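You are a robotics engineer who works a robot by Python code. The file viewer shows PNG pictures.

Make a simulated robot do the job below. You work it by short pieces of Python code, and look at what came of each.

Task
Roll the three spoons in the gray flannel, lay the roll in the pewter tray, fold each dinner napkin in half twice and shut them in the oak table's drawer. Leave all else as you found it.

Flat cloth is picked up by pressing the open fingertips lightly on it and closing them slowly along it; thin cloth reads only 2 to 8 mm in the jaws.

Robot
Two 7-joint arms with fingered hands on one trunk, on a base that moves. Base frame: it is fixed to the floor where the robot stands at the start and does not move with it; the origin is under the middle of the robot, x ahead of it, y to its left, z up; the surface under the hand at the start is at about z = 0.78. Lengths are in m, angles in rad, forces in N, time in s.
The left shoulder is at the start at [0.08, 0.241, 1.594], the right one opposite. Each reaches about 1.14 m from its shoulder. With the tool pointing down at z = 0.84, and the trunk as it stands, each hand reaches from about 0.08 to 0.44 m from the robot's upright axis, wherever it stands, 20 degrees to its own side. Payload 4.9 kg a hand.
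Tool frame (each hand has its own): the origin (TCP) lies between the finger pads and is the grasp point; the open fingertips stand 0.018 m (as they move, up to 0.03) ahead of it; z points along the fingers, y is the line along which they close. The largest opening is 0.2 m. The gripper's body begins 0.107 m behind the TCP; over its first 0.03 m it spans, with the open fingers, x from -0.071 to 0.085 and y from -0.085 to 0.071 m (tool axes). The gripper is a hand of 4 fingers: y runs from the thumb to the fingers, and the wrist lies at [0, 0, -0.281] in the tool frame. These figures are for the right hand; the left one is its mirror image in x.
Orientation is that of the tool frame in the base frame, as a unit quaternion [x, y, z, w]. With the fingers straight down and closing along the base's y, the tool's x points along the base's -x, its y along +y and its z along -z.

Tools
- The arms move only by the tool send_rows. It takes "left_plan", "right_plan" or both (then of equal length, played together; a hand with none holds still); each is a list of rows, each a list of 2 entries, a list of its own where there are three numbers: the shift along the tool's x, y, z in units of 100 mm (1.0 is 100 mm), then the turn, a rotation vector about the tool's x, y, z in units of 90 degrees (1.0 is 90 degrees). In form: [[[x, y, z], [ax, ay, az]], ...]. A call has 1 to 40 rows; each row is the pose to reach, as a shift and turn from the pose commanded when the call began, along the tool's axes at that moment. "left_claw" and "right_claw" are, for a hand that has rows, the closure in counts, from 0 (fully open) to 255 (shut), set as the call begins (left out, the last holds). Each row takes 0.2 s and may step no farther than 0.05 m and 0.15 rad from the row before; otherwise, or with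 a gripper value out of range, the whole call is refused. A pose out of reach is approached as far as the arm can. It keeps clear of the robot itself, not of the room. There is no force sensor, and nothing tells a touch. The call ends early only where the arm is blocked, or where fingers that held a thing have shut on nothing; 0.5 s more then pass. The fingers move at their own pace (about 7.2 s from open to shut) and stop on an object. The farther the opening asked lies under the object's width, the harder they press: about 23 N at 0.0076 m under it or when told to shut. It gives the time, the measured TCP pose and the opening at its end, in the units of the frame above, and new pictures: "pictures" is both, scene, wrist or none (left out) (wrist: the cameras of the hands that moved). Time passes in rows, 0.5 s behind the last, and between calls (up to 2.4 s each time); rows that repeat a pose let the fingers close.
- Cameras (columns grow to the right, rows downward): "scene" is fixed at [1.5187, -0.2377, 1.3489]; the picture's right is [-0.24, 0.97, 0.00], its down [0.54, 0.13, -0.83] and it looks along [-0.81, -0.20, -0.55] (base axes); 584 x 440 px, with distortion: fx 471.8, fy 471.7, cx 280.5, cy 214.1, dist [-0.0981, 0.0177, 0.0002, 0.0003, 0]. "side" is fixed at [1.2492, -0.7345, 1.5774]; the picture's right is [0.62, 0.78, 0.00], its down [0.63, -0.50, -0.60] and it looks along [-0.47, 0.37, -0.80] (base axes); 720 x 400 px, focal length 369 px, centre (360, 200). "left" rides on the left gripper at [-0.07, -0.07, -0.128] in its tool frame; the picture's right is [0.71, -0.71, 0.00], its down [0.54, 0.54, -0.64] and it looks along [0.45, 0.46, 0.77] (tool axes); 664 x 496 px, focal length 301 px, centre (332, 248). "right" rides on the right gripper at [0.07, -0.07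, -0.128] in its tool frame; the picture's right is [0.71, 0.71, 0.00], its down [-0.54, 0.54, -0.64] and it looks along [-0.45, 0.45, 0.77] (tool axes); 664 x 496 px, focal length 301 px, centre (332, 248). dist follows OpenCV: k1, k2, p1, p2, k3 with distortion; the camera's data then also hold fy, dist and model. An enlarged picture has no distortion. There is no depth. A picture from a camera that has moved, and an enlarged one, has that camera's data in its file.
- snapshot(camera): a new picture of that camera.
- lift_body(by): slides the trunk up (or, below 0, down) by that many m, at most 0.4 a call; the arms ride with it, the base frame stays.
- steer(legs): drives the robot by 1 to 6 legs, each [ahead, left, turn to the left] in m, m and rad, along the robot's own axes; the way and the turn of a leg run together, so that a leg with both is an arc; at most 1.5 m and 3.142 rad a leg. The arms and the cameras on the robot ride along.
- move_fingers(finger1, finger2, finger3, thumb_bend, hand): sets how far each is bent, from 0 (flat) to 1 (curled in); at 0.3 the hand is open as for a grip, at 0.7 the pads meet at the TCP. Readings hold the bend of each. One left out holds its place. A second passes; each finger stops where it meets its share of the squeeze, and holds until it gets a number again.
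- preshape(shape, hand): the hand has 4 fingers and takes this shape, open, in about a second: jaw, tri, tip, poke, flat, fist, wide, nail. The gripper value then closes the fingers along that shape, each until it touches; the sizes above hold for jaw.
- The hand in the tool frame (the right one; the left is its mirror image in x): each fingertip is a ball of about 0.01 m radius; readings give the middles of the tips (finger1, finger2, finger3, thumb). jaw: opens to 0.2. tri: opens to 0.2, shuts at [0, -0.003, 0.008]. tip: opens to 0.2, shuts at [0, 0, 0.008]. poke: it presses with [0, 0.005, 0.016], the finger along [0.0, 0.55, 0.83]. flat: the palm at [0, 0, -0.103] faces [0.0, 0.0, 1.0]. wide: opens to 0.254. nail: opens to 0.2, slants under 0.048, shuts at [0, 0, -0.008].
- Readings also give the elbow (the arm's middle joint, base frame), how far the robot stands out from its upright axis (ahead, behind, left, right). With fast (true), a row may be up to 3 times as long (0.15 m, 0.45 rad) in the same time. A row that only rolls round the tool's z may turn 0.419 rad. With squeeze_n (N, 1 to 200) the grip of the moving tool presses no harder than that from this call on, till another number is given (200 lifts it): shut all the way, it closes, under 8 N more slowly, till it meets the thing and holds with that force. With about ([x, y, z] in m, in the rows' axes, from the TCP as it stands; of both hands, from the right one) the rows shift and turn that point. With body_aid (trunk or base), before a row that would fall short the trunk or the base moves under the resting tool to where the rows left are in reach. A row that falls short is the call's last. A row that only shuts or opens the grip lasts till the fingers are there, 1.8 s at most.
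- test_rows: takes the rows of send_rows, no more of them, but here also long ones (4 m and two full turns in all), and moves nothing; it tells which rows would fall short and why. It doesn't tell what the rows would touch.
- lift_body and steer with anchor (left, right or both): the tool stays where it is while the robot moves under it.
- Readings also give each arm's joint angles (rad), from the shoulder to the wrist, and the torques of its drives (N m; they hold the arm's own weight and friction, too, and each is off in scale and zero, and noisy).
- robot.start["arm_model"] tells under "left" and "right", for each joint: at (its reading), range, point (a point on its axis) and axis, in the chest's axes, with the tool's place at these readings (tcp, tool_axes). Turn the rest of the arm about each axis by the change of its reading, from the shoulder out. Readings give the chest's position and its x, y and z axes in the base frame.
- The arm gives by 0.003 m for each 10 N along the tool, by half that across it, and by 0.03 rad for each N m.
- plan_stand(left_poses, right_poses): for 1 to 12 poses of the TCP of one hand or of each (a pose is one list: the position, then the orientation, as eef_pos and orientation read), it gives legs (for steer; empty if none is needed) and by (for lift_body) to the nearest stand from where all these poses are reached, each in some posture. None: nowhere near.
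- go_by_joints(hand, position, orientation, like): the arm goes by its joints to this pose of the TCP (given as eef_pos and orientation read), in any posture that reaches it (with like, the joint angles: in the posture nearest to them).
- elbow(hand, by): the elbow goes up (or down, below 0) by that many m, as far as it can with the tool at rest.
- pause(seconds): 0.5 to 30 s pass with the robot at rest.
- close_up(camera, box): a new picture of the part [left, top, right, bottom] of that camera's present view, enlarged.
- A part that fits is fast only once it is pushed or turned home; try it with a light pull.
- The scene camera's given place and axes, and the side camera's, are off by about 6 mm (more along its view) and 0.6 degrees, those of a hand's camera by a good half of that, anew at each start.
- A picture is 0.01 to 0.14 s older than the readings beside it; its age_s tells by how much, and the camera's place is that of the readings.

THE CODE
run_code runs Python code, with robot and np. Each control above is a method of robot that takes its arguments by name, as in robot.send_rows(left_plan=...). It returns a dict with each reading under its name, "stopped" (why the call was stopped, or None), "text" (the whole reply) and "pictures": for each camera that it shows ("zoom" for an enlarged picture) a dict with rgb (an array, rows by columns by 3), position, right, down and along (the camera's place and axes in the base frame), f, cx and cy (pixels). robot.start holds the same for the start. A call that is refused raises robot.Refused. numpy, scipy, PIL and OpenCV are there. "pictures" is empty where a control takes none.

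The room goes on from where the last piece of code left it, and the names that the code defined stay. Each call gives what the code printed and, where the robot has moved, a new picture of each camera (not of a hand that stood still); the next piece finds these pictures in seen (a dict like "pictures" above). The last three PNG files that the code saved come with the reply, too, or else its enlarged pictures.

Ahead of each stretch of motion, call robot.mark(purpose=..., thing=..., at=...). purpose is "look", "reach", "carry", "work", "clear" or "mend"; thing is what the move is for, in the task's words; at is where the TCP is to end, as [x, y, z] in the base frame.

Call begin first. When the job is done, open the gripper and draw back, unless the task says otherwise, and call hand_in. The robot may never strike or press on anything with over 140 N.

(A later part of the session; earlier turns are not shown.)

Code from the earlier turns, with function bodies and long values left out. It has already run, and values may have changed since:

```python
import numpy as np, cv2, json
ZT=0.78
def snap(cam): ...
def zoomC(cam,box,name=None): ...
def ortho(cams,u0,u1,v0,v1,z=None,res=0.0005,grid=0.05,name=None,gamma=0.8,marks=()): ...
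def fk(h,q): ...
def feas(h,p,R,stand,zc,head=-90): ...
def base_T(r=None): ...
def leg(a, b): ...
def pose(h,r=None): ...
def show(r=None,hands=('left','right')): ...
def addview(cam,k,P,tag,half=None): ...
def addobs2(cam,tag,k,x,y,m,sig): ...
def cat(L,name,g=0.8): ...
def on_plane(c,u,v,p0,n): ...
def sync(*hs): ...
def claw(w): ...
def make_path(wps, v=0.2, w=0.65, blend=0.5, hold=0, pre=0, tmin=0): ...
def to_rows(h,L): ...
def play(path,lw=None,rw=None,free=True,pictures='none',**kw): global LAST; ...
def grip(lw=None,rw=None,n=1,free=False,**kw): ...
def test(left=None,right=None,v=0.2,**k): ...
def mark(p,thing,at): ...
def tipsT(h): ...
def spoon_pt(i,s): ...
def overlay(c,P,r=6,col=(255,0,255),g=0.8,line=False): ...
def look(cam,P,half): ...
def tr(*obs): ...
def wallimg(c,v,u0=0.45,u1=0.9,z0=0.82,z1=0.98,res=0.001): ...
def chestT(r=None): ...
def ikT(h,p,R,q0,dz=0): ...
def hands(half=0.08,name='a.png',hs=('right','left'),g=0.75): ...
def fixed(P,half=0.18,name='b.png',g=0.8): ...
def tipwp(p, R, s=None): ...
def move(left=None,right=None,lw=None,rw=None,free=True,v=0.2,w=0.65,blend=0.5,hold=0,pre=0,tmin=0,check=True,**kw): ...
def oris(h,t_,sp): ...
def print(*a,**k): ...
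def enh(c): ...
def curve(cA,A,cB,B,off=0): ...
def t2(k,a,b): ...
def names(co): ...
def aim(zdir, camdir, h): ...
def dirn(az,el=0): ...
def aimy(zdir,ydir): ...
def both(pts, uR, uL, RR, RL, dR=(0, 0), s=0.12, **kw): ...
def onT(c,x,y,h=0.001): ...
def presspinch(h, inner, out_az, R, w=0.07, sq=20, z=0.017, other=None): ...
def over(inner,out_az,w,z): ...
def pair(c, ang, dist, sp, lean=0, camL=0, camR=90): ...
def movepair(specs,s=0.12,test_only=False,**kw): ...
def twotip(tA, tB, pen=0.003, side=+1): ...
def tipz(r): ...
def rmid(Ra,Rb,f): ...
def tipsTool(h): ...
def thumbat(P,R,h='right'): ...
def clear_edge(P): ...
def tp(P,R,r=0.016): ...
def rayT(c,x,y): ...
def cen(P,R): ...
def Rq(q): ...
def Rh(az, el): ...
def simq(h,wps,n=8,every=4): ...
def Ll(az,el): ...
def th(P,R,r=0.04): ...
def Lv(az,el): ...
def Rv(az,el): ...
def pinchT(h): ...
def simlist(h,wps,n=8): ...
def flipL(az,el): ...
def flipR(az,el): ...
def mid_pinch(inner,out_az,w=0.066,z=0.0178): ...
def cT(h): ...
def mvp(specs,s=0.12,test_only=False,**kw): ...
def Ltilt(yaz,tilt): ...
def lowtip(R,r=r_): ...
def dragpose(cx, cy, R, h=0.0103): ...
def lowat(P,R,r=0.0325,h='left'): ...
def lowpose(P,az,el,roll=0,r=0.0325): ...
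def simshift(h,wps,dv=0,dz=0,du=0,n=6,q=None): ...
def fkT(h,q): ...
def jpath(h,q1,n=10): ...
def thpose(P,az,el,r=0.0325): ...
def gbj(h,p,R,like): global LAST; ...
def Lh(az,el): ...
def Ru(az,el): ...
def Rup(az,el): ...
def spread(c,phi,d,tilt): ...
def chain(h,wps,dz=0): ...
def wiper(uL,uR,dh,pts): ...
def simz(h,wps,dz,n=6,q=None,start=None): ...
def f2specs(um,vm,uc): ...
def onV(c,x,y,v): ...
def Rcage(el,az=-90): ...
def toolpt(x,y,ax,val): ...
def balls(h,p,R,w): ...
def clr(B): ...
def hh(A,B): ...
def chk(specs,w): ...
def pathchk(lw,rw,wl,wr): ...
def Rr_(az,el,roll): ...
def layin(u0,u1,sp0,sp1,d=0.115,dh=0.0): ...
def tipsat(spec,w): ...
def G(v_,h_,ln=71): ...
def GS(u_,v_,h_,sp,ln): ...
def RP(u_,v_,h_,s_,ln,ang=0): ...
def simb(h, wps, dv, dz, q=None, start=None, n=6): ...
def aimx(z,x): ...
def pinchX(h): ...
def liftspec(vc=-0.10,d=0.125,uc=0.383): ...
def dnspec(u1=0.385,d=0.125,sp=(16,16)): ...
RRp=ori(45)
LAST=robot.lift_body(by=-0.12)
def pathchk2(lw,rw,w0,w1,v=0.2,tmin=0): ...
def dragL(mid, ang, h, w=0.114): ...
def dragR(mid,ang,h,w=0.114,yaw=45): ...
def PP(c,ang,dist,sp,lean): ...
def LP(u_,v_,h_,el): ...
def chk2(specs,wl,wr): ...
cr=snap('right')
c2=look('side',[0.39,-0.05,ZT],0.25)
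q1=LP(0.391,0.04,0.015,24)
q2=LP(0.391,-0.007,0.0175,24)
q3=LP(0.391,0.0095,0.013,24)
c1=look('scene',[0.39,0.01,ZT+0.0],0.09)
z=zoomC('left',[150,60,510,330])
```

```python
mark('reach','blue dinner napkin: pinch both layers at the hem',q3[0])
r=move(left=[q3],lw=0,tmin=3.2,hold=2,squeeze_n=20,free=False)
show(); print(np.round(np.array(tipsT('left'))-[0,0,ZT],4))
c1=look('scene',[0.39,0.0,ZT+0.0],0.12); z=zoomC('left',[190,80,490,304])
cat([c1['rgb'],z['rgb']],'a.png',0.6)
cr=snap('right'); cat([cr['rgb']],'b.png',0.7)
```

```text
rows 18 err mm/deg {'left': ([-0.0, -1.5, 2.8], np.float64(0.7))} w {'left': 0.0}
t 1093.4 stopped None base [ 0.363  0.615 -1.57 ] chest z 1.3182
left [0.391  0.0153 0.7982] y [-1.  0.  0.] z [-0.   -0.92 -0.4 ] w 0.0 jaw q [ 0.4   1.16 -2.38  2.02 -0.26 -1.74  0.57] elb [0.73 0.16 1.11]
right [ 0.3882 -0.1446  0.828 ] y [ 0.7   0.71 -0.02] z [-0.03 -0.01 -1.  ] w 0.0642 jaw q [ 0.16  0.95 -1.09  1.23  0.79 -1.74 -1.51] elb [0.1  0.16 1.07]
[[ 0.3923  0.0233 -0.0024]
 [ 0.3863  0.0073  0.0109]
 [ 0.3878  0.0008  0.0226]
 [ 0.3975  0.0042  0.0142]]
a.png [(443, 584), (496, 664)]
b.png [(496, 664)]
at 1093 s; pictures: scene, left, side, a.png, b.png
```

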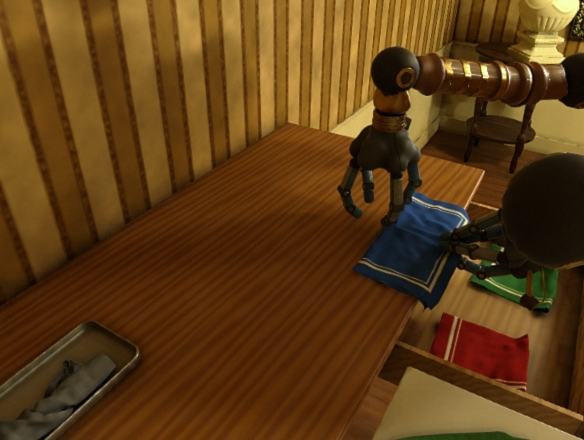

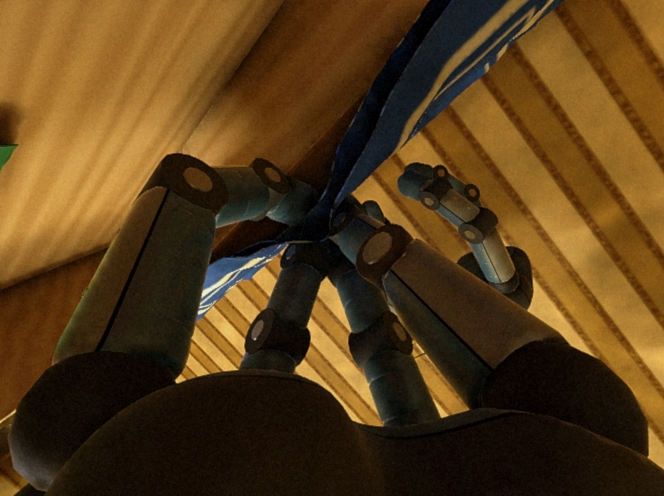

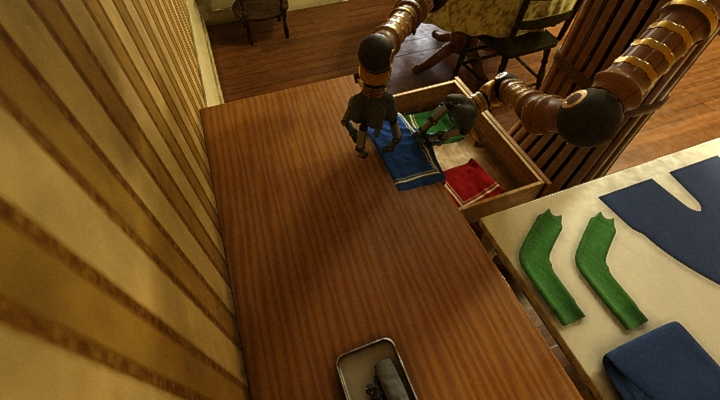

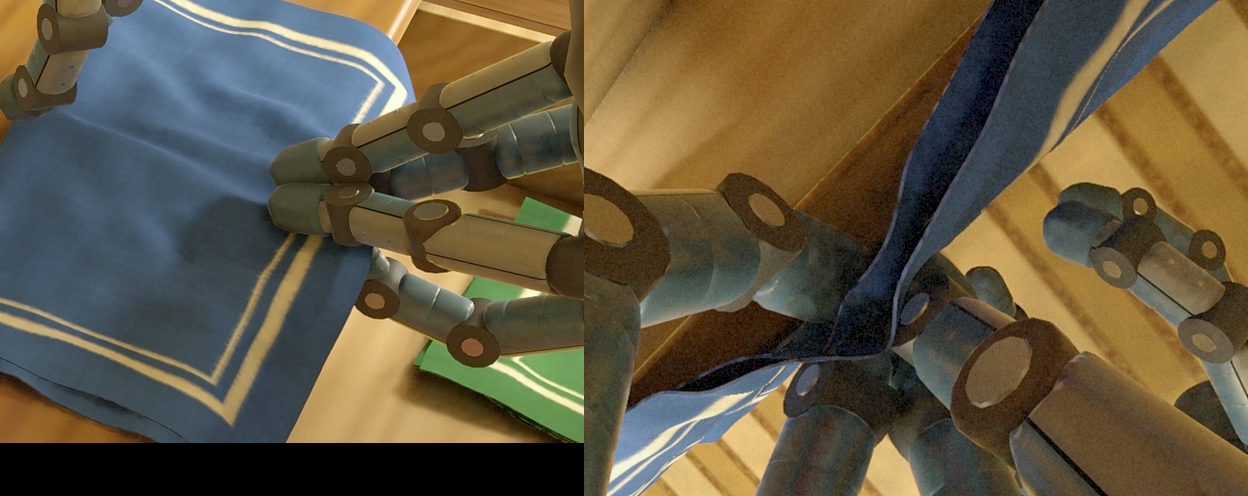

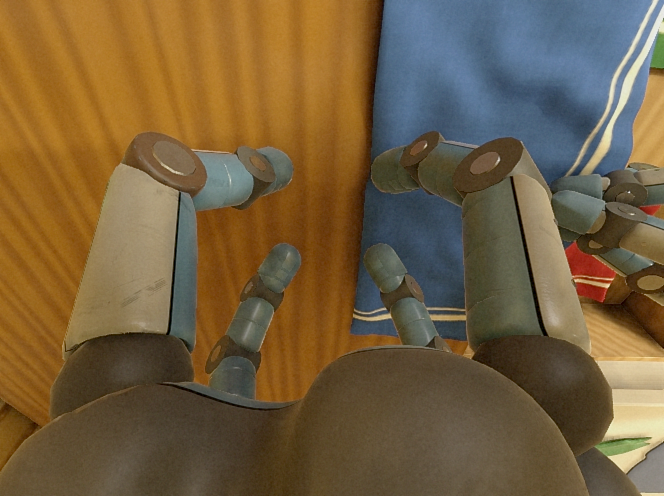

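```python
onT(cr,365,200,0.004); onT(cr,351,333,0.004); onT(cr,383,5,0.004)
c1=look('scene',[0.39,-0.05,ZT],0.19); c2=look('side',[0.39,-0.05,ZT],0.25)
ortho([c1],0.19,0.6,-0.16,0.04,z=ZT+0.004,res=0.0005,name='a.png',gamma=0.65)
print(np.round(tipsTool('left'),4), LAST['left_bend'])
```

```text
[ 0.3938 -0.1226]
[ 0.5443 -0.1245]
[ 0.2907 -0.1224]
[[-0.0228 -0.0014  0.0011]
 [-0.0043  0.0046  0.0105]
 [ 0.009   0.0032  0.0119]
 [-0.     -0.0066  0.0121]] [0.68, 0.68, 0.66, 0.7]
at 1093 s; pictures: a.png
```

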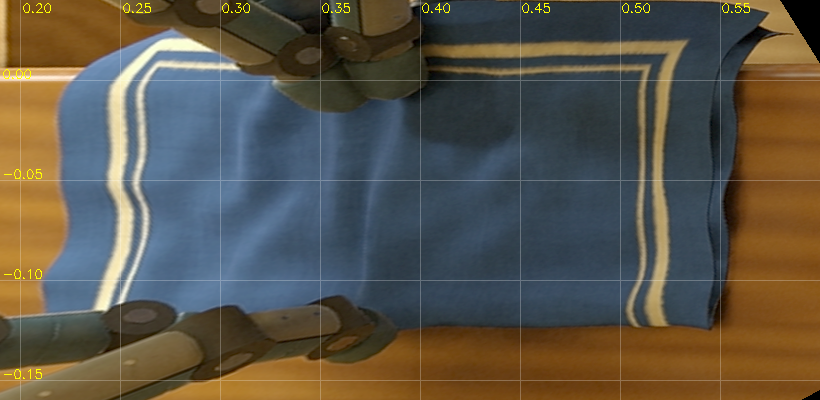

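```python
sR,eR=mid_pinch((0.384,-0.104),-90)
q4=LP(0.391,0.009,0.018,25)
print(hh(balls('left',*q4,0.004),balls('right',sR,RRp,0.066)),hh(balls('left',*q4,0.004),balls('right',eR,RRp,0.004)))
mark('reach','blue dinner napkin: folded end of the midline',eR)
r=move(left=[q4,q4],right=[(sR+[0,0,0.02],RRp),(sR,RRp,0.05)],v=0.08,free=False)
r=move(right=[(eR,RRp)],rw=0,tmin=2.2,hold=2,squeeze_n=20,free=False)
show(); print(np.round(np.array(tipsT('right'))-[0,0,ZT],4)); print(np.round(np.array(tipsT('left'))-[0,0,ZT],4))
c1=look('scene',[0.385,-0.05,ZT+0.0],0.17); z=zoomC('left',[190,80,490,304])
cat([c1['rgb'],z['rgb']],'a.png',0.6)
```

```text
0.0747752622776295 0.065105855509087
rows 6 err mm/deg {'left': ([-0.6, 0.1, 0.3], np.float64(0.5)), 'right': ([0.8, 0.4, 2.4], np.float64(0.3))} w {'left': 0.0, 'right': 0.066}
rows 13 err mm/deg {'right': ([0.0, -2.1, 4.9], np.float64(0.5))} w {'right': 0.0}
t 1100.6 stopped None base [ 0.363  0.615 -1.57 ] chest z 1.3183
left [0.3904 0.0164 0.8009] y [-1.    0.    0.01] z [-0.   -0.91 -0.42] w 0.0 jaw q [ 0.41  1.16 -2.37  2.04 -0.23 -1.73  0.56] elb [0.74 0.16 1.11]
right [ 0.384  -0.1156  0.8019] y [0.71 0.71 0.  ] z [ 0.01 -0.01 -1.  ] w 0.0 jaw q [ 0.21  0.87 -1.1   1.32  0.76 -1.74 -1.49] elb [0.09 0.18 1.04]
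[[ 0.3723 -0.1095  0.0132]
 [ 0.3847 -0.1103  0.0117]
 [ 0.3897 -0.1193  0.0103]
 [ 0.3773 -0.1224  0.0111]]
[[ 0.393   0.025  -0.0017]
 [ 0.3884  0.0109  0.012 ]
 [ 0.385   0.0038  0.0229]
 [ 0.3985  0.006   0.0171]]
a.png [(443, 584), (496, 664)]
at 1101 s; pictures: scene, right, side, a.png
```

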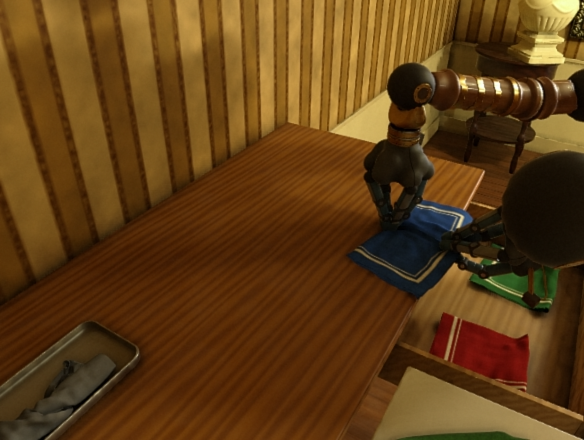

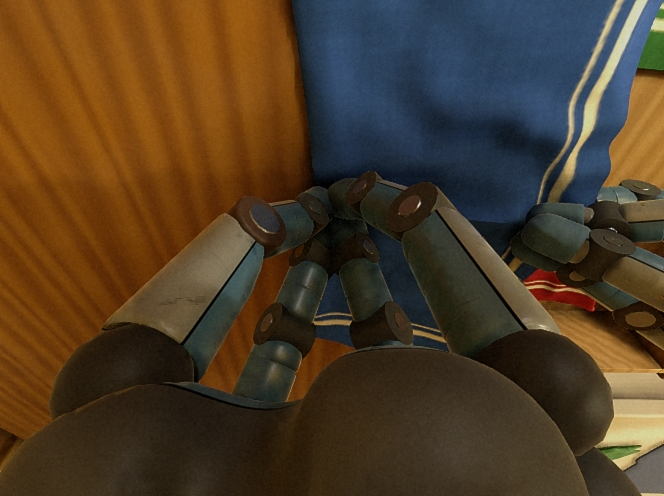

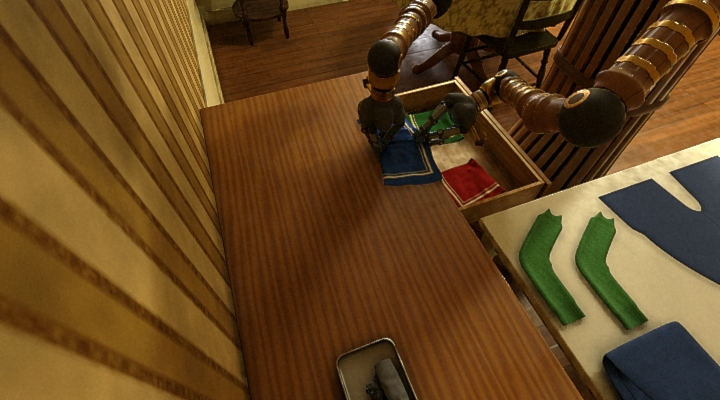

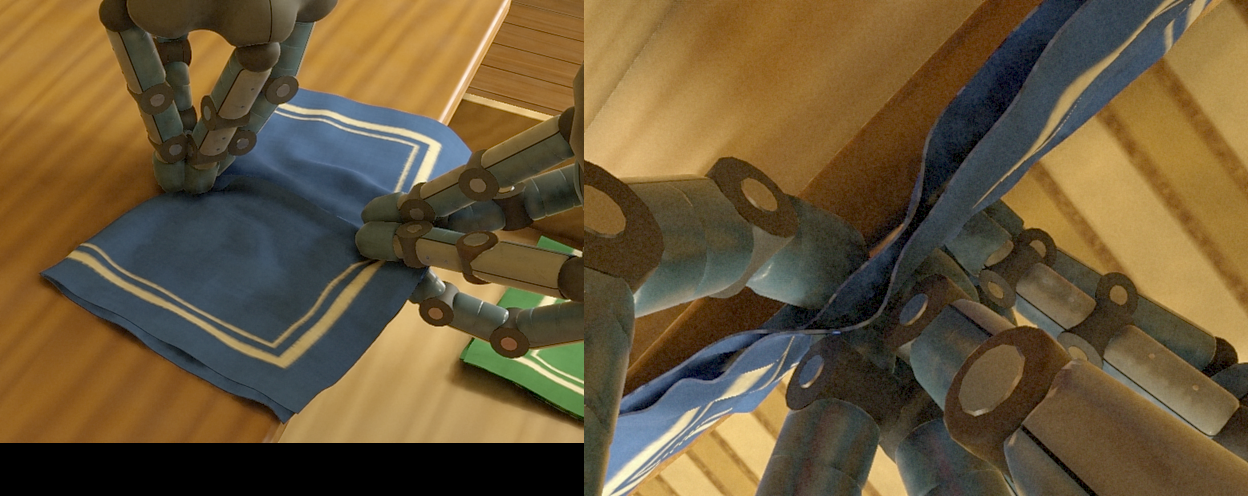

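```python
c1=look('scene',[0.383,-0.11,ZT+0.012],0.05); c2=look('side',[0.383,-0.11,ZT+0.012],0.08); z=zoomC('right',[250,130,430,265])
cat([c1['rgb'],c2['rgb']],'a.png',0.55); cat([z['rgb']],'b.png',0.5)
print(np.round(tipsTool('right'),4), LAST['right_bend'])
```

```text
a.png [(443, 584), (400, 720)]
b.png [(496, 664)]
[[ 0.0127 -0.004   0.0094]
 [ 0.0034  0.0042  0.011 ]
 [-0.0065  0.0014  0.0125]
 [ 0.     -0.0096  0.0116]] [0.68, 0.68, 0.67, 0.7]
at 1101 s; pictures: a.png, b.png
```

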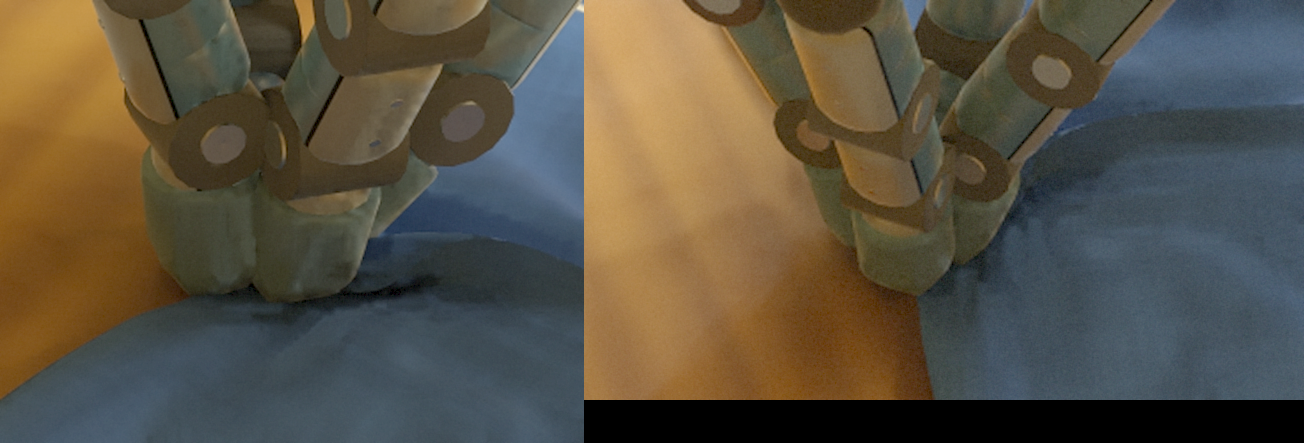

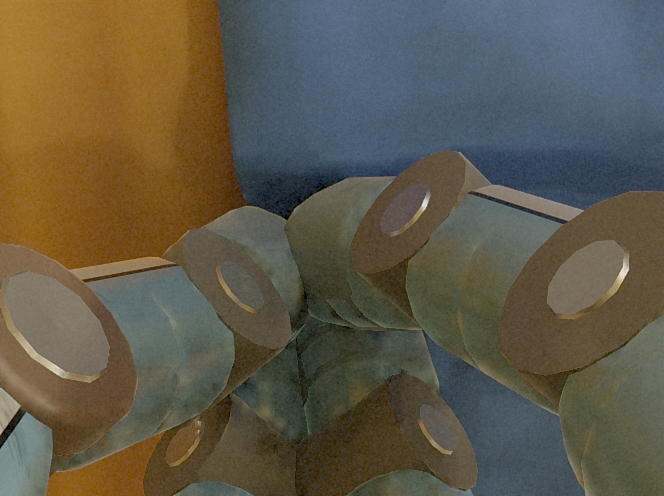

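```python
mark('work','blue dinner napkin: begin the lift for the second fold',eR+[0,0,0.028])
r=move(right=[(eR+[0,0,0.028],RRp)],v=0.05,free=False)
show(); print(np.round(np.array(tipsT('right'))-[0,0,ZT],4))
c1=look('scene',[0.383,-0.09,ZT+0.012],0.09); c2=look('side',[0.383,-0.09,ZT+0.012],0.14); z=zoomC('right',[200,80,500,304])
cat([c1['rgb'],c2['rgb']],'a.png',0.55); cat([z['rgb']],'b.png',0.5)
```

```text
rows 6 err mm/deg {'right': ([0.4, 0.2, 0.1], np.float64(0.3))} w {'right': 0.0}
t 1102.3 stopped None base [ 0.363  0.615 -1.57 ] chest z 1.3182
left [0.3905 0.0162 0.8008] y [-1.    0.    0.01] z [-0.   -0.91 -0.42] w 0.0 jaw q [ 0.41  1.16 -2.37  2.04 -0.23 -1.73  0.56] elb [0.74 0.16 1.11]
right [ 0.3844 -0.1133  0.8251] y [0.71 0.71 0.01] z [ 0.  0. -1.] w 0.0 jaw q [ 0.21  0.88 -1.09  1.36  0.78 -1.78 -1.47] elb [0.08 0.17 1.05]
[[ 0.3722 -0.1058  0.0357]
 [ 0.3892 -0.1048  0.0355]
 [ 0.3932 -0.1199  0.0356]
 [ 0.3767 -0.1211  0.0364]]
a.png [(443, 584), (400, 720)]
b.png [(496, 664)]
at 1102 s; pictures: scene, right, side, a.png, b.png
```

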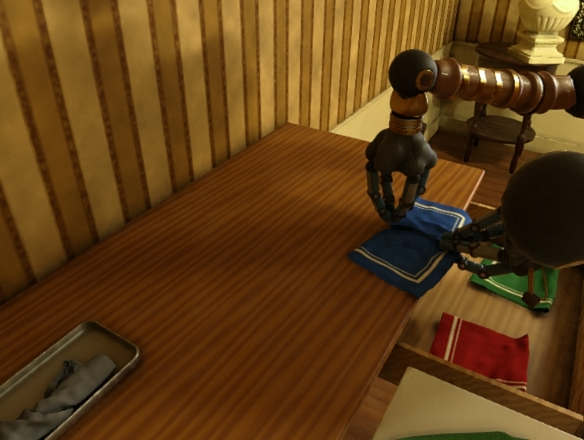

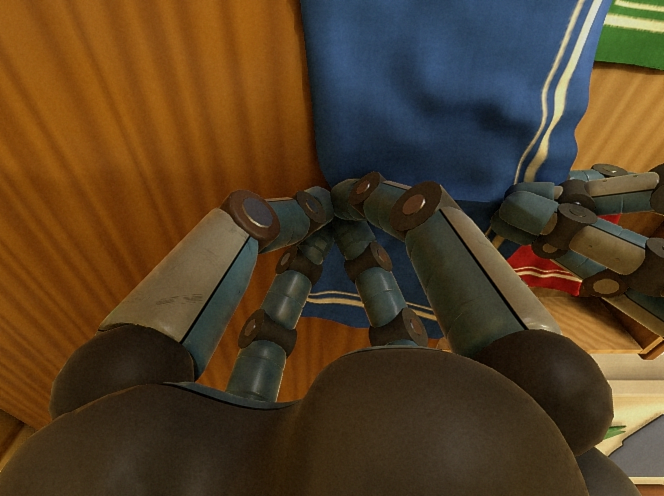

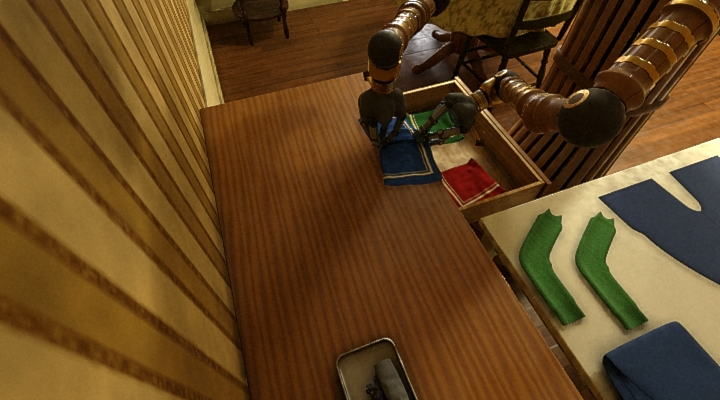

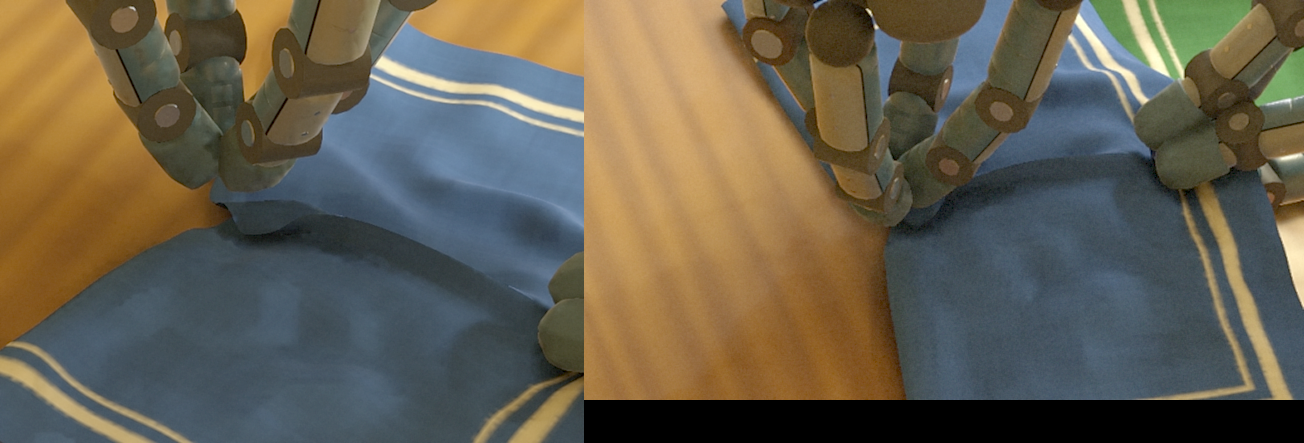

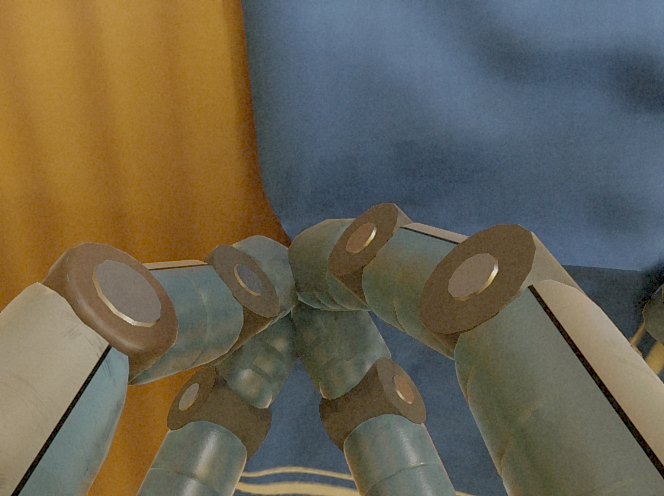

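```python
Hh=curve(c1,[(250,202),(290,201),(330,214),(380,226),(430,244),(480,268)],c2,[(930,212),(960,188),(985,172),(1020,163),(1060,157),(1100,153),(1140,153)],off=584)
print('notch'); onT(c1,214,204,0.006); onT(c1,228,220,0.006); onT(c1,200,228,0.005); onT(c1,150,247,0.005); onT(c1,60,305,0.005); onT(c1,250,234,0.006)
print('side'); onT(c2,888-584,232,0.005); onT(c2,886-584,270,0.005); onT(c2,900-584,380,0.005); onT(c2,820-584,165,0.005); onT(c2,770-584,80,0.005)
print('right cam'); onT(z,285,235,0.005); onT(z,265,200,0.005); onT(z,252,110,0.005); onT(z,243,10,0.005)
c3=look('scene',[0.39,-0.05,ZT],0.19); ortho([c3],0.19,0.6,-0.18,0.04,z=ZT+0.004,res=0.0005,name='a.png',gamma=0.6);
```

```text
(250, 202) [ 0.3969 -0.0989  0.0249] 0.1
(290, 201) [ 0.3927 -0.0878  0.0268] 0.1
(330, 214) [ 0.3843 -0.077   0.0209] 0.1
(380, 226) [ 0.3827 -0.0616  0.0211] 0.0
(430, 244) [ 0.386  -0.0449  0.0225] 0.1
(480, 268) [ 0.3864 -0.0288  0.0198] 0.0
notch
[ 0.3769 -0.1161]
[ 0.383 -0.109]
[ 0.3906 -0.1153]
[ 0.4089 -0.1248]
[ 0.4526 -0.1365]
[ 0.3867 -0.1002]
side
[ 0.3852 -0.1136]
[ 0.4039 -0.122 ]
[ 0.4583 -0.1384]
[ 0.3413 -0.1253]
[ 0.2881 -0.1267]
right cam
[ 0.3791 -0.1152]
[ 0.3681 -0.1208]
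[ 0.3433 -0.1235]
[ 0.3203 -0.1247]
at 1102 s; pictures: a.png
```

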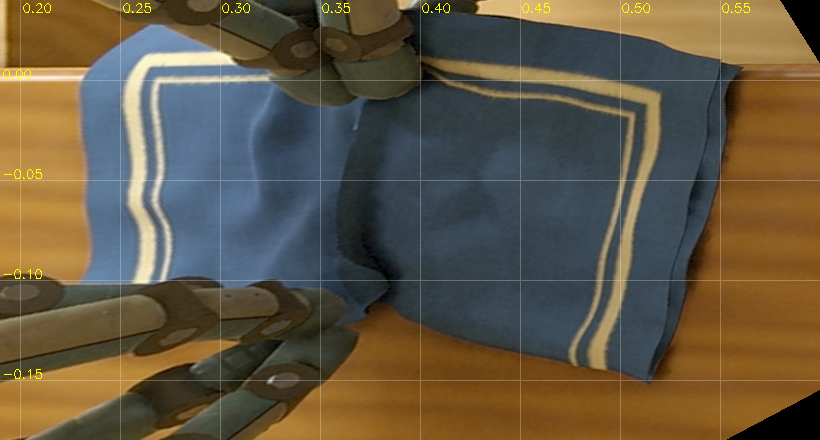

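```python
sR,eR=mid_pinch((0.383,-0.088),-90,w=0.048,z=0.0195)
print(sR,eR,hh(balls('left',*q4,0.004),balls('right',sR,RRp,0.048)),hh(balls('left',*q4,0.004),balls('right',eR,RRp,0.004)))
mark('mend','blue dinner napkin: pinch the ridge at the folded edge again',eR)
r=move(right=[(sR+[0,0,0.027],RRp)],rw=0.048,tmin=1.2,free=False)
r=move(right=[(sR,RRp)],v=0.05,free=False)
print(np.round(np.array(tipsT('right'))-[0,0,ZT],4))
c1=look('scene',[0.383,-0.09,ZT+0.012],0.09); c2=look('side',[0.383,-0.09,ZT+0.012],0.14); z=zoomC('right',[200,110,500,334])
cat([c1['rgb'],c2['rgb']],'a.png',0.55); cat([z['rgb']],'b.png',0.5)
```

```text
[ 0.383      -0.11204163  0.79869145] [ 0.383      -0.0975      0.79869145] 0.0574492186674634 0.050897697990050936
rows 6 err mm/deg {'right': ([-0.2, 0.1, -0.1], np.float64(0.3))} w {'right': 0.048}
rows 6 err mm/deg {'right': ([0.1, 0.1, 1.2], np.float64(0.3))} w {'right': 0.0484}
[[ 0.3583 -0.0877  0.012 ]
 [ 0.4074 -0.0884  0.0129]
 [ 0.4073 -0.1359  0.0132]
 [ 0.3588 -0.136   0.0127]]
a.png [(443, 584), (400, 720)]
b.png [(496, 664)]
at 1106 s; pictures: scene, right, side, a.png, b.png
```

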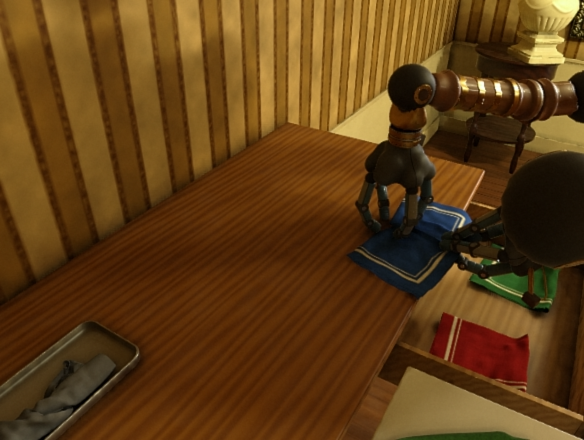

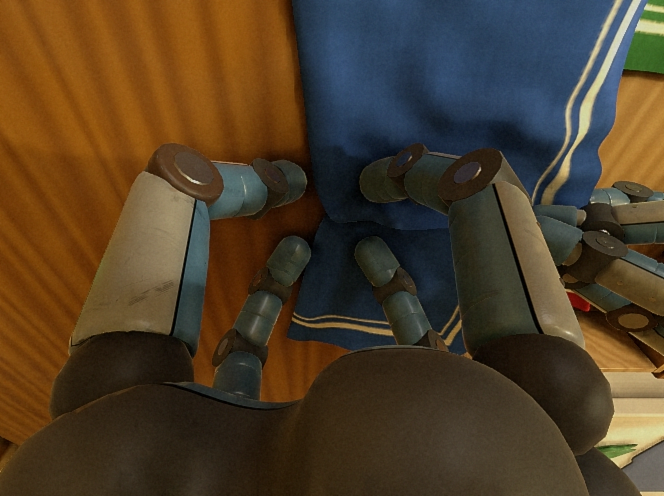

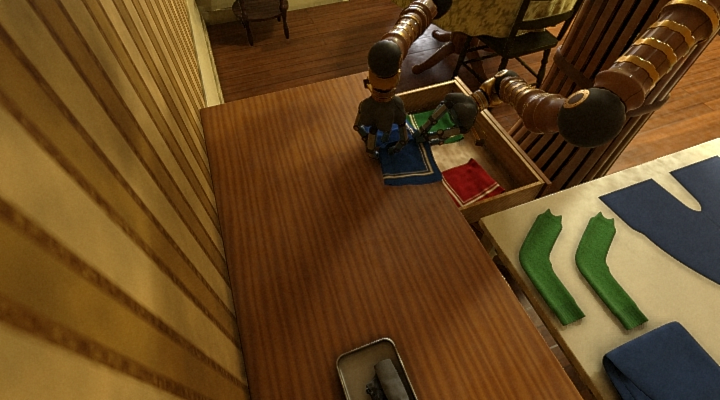

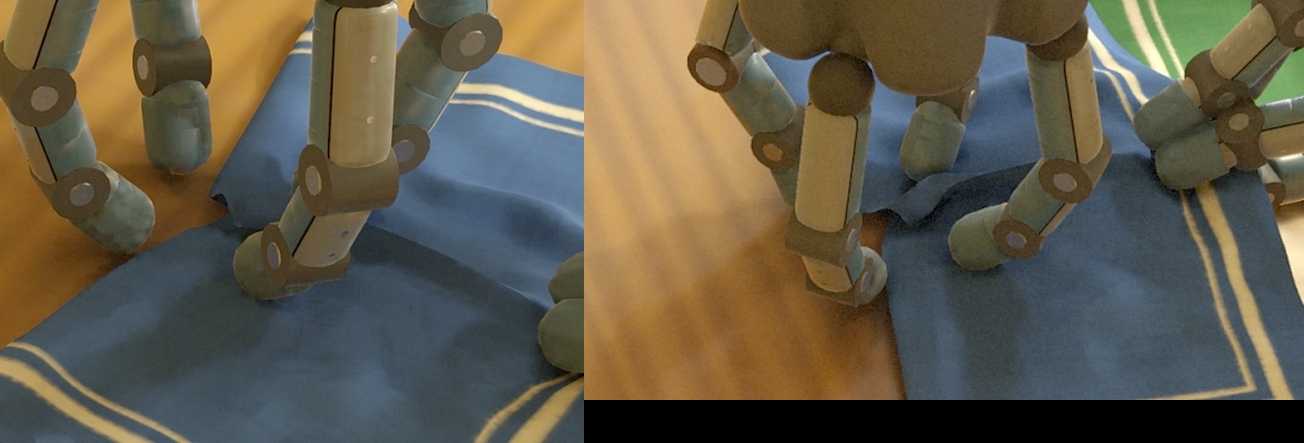

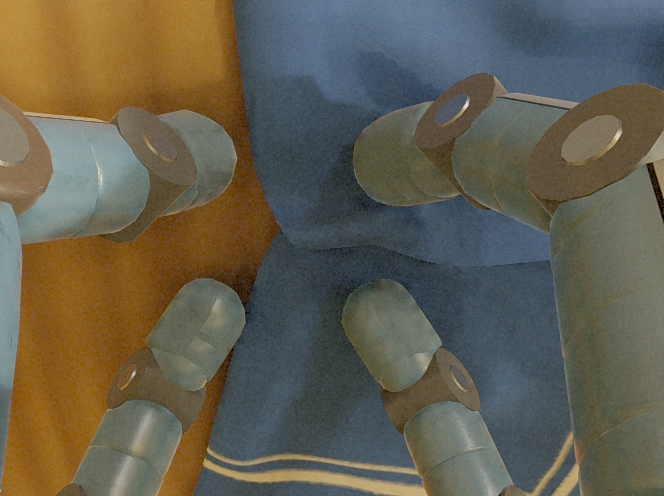

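```python
eR=np.array([0.383,-0.101,ZT+0.0195])
r=move(right=[(eR,RRp)],rw=0,tmin=1.7,hold=2,squeeze_n=20,free=False)
show(); print(np.round(np.array(tipsT('right'))-[0,0,ZT],4))
c1=look('scene',[0.383,-0.09,ZT+0.012],0.09); c2=look('side',[0.383,-0.09,ZT+0.012],0.14); z=zoomC('right',[200,110,500,334])
cat([c1['rgb'],c2['rgb']],'a.png',0.55); cat([z['rgb']],'b.png',0.5)
```

```text
rows 11 err mm/deg {'right': ([0.1, -1.6, 2.7], np.float64(0.4))} w {'right': 0.0}
t 1110.0 stopped None base [ 0.363  0.615 -1.57 ] chest z 1.3182
left [0.3904 0.0163 0.8008] y [-1.    0.    0.01] z [-0.   -0.91 -0.42] w 0.0 jaw q [ 0.41  1.16 -2.37  2.04 -0.23 -1.73  0.56] elb [0.74 0.16 1.11]
right [ 0.3831 -0.1026  0.8014] y [0.71 0.7  0.  ] z [ 0.01 -0.   -1.  ] w 0.0 jaw q [ 0.23  0.84 -1.11  1.37  0.75 -1.76 -1.47] elb [0.08 0.19 1.03]
[[ 0.3734 -0.0907  0.0132]
 [ 0.3934 -0.0913  0.0139]
 [ 0.3895 -0.1086  0.0124]
 [ 0.3767 -0.1086  0.0128]]
a.png [(443, 584), (400, 720)]
b.png [(496, 664)]
at 1110 s; pictures: scene, right, side, a.png, b.png
```

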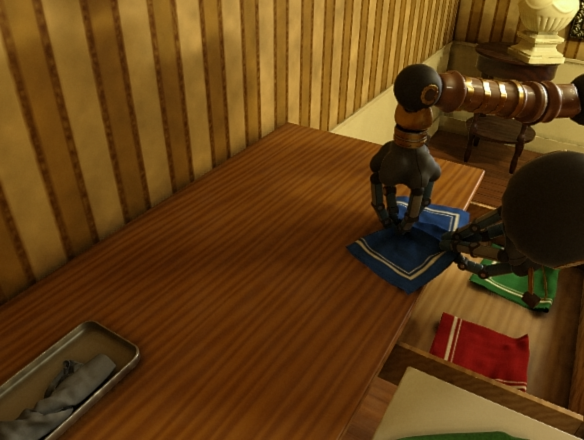

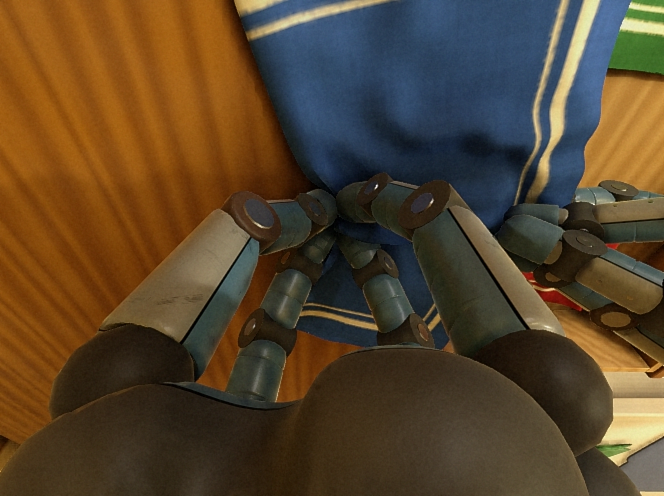

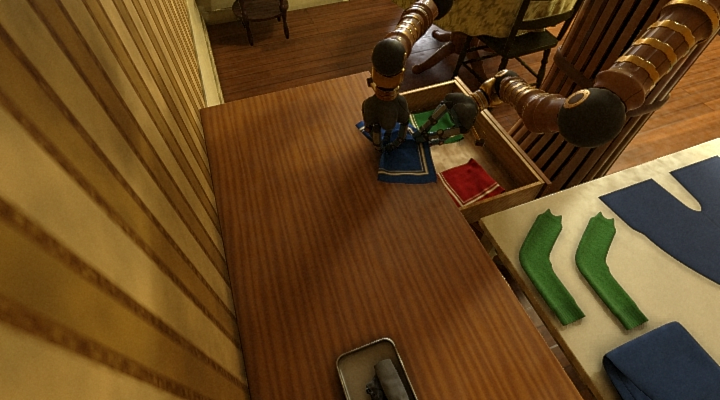

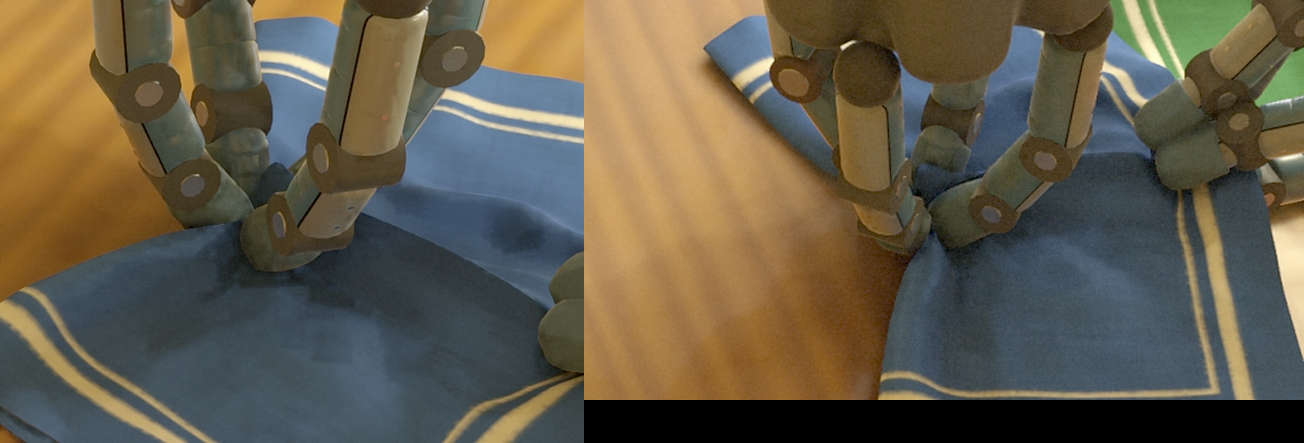

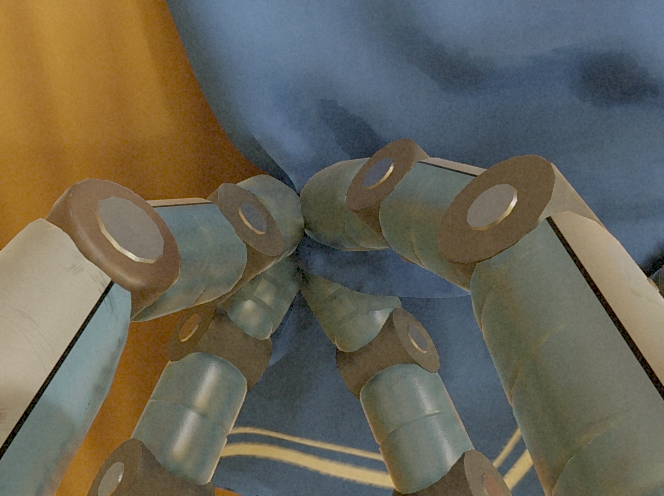

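```python
def P2(c,ang,dist,sp,lean,dh=0.0):
    L=PP(c,ang,dist,sp,lean); return [(L[0][0]+[0,0,dh/2],L[0][1]),(L[1][0]-[0,0,dh/2],L[1][1])]
def mv2(specs,s=0.1,test_only=False,**kw):
    L=[P2(*x) for x in specs]; l=[x[0] for x in L]; r=[x[1] for x in L]
    if test_only: return test(left=l,right=r)
    return move(left=l,right=r,v=s,free=False,**kw)
sp=[([0.387,-0.047,ZT+0.045],86,0.112,(62,5),0,0.012),([0.387,-0.052,ZT+0.10],86,0.114,(55,11),0,0.018)]
mv2(sp,test_only=True)
mark('work','blue dinner napkin: second fold',P2(*sp[-1])[0][0])
r=mv2(sp,s=0.07)
show(); print(np.round(np.array(tipsT('left'))-[0,0,ZT],4)); print(np.round(np.array(tipsT('right'))-[0,0,ZT],4))
c1=look('scene',[0.385,-0.05,ZT+0.05],0.15); c2=look('side',[0.385,-0.05,ZT+0.05],0.22)
cat([c1['rgb'],c2['rgb']],'a.png',0.6)
```

```text
TEST 5 every row is in reach
left fingertips at the last pose, as now bent (base frame): [[0.734, -0.081, 0.871], [0.724, -0.094, 0.882], [0.718, -0.101, 0.892], [0.731, -0.104, 0.886]]
right fingertips at the last pose, as now bent (base frame): [[0.676, -0.19, 0.872], [0.695, -0.197, 0.872], [0.685, -0.212, 0.867], [0.673, -0.207, 0.868]]
rows 10 err mm/deg {'left': ([0.2, 0.2, 0.4], np.float64(0.5)), 'right': ([-0.0, -0.2, 0.3], np.float64(0.4))} w {'left': 0.0, 'right': 0.0}
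t 1112.4 stopped None base [ 0.363  0.615 -1.57 ] chest z 1.3189
left [0.3917 0.0116 0.8932] y [-1.    0.07  0.  ] z [-0.06 -0.82 -0.57] w 0.0 jaw q [ 0.5   1.35 -2.2   2.28  0.06 -1.63  0.41] elb [0.78 0.14 1.2 ]
right [ 0.3829 -0.1106  0.8783] y [0.75 0.64 0.14] z [ 0.02  0.19 -0.98] w 0.0 jaw q [ 0.18  1.03 -1.09  1.22  1.04 -1.87 -1.4 ] elb [0.09 0.14 1.1 ]
[[ 0.3952  0.0239  0.0924]
 [ 0.3886  0.0088  0.1024]
 [ 0.3854 -0.0005  0.113 ]
 [ 0.399   0.0016  0.1077]]
[[ 0.3742 -0.0965  0.0926]
 [ 0.3941 -0.0986  0.0931]
 [ 0.389  -0.115   0.0883]
 [ 0.3763 -0.1141  0.0887]]
a.png [(443, 584), (400, 720)]
at 1113 s; pictures: scene, right, left, side, a.png
```

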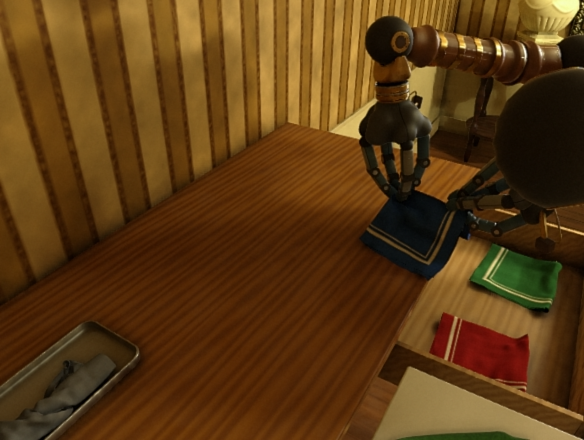

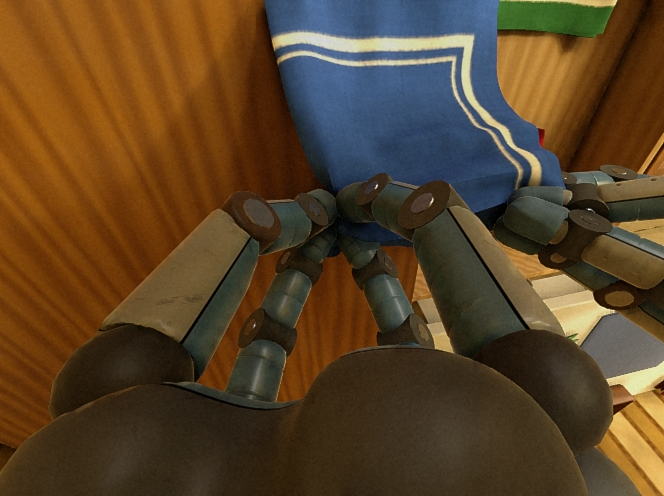

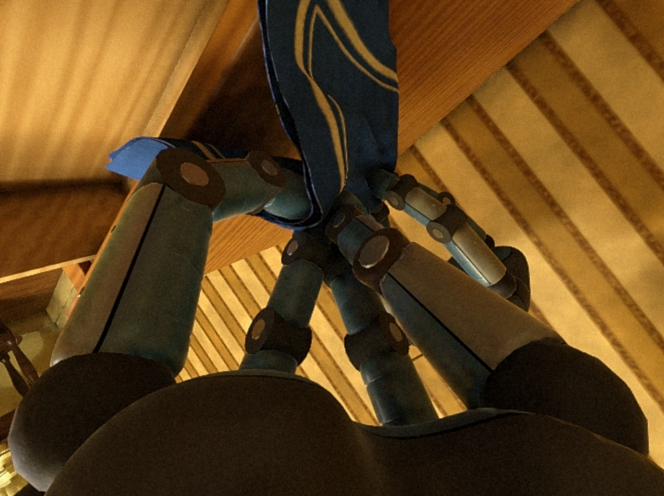

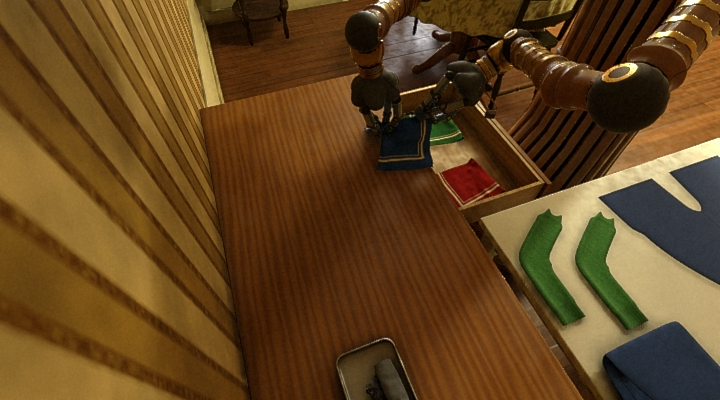

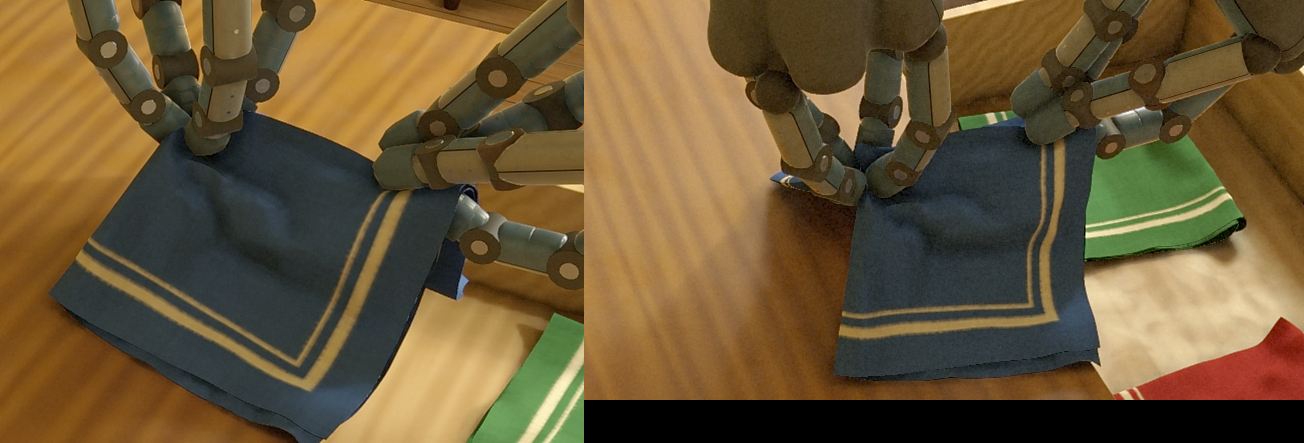

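```python
sp=[([0.387,-0.062,ZT+0.16],78,0.114,(50,15),0,0.02),([0.386,-0.095,ZT+0.205],40,0.114,(46,16),4,0.02),([0.385,-0.12,ZT+0.205],0,0.114,(43,16),9,0.02)]
for x in sp:
    L=P2(*x); print(round(hh(balls('left',*L[0],0.004),balls('right',*L[1],0.004))*1000))
t_=mv2(sp,test_only=True); print(simz('left',[P2(*x)[0] for x in sp],0)); print(simz('right',[P2(*x)[1] for x in sp],0))
assert 'every row is in reach' in t_['text']
mark('carry','blue dinner napkin',P2(*sp[-1])[0][0])
r=mv2(sp,s=0.12,w=0.55)
show()
c1=look('scene',[0.385,-0.12,ZT+0.12],0.17); c2=look('side',[0.385,-0.12,ZT+0.12],0.24)
cat([c1['rgb'],c2['rgb']],'a.png',0.6)
```

```text
67
65
63
TEST 15 every row is in reach
left fingertips at the last pose, as now bent (base frame): [[0.754, -0.243, 0.983], [0.74, -0.233, 0.989], [0.73, -0.225, 0.996], [0.729, -0.239, 0.993]]
right fingertips at the last pose, as now bent (base frame): [[0.639, -0.191, 0.975], [0.633, -0.209, 0.978], [0.618, -0.202, 0.972], [0.621, -0.189, 0.971]]
(array([[ 0.6 ,  1.52, -2.08,  2.36,  0.28, -1.41,  0.27,  0.83,  0.15,  1.28],
       [ 0.78,  1.92, -2.15,  2.2 ,  0.38, -0.4 , -0.16,  0.88,  0.21,  1.45],
       [ 0.58,  2.  , -2.37,  1.69,  0.18,  0.48, -0.42,  0.81,  0.17,  1.48]]), np.float64(0.0001))
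(array([[ 0.15,  1.09, -1.01,  1.15,  1.12, -1.96, -1.3 ,  0.1 ,  0.12,  1.13],
       [ 0.28,  0.99, -0.85,  1.38,  1.08, -1.94, -0.69,  0.05,  0.15,  1.1 ],
       [ 0.37,  0.81, -0.81,  1.72,  0.82, -1.9 , -0.02,  0.03,  0.2 ,  1.03]]), np.float64(0.0002))
rows 18 err mm/deg {'left': ([0.2, 0.2, 0.5], np.float64(0.4)), 'right': ([-0.4, -0.1, 0.4], np.float64(0.2))} w {'left': 0.0, 'right': 0.0}
t 1116.6 stopped None base [ 0.363  0.615 -1.57 ] chest z 1.3184
left [ 0.4476 -0.1189  1.0005] y [ 0.    0.99 -0.16] z [-0.69 -0.12 -0.72] w 0.0 jaw q [ 0.65  1.96 -2.28  1.72 -0.02  0.46 -0.27] elb [0.84 0.18 1.46]
right [ 0.3254 -0.1189  0.9822] y [ 0.68 -0.67  0.3 ] z [ 0.28 -0.15 -0.95] w 0.0 jaw q [ 0.54  1.   -1.14  1.74  1.06 -1.7   0.15] elb [-0.04  0.18  1.09]
a.png [(443, 584), (400, 720)]
at 1117 s; pictures: scene, right, left, side, a.png
```

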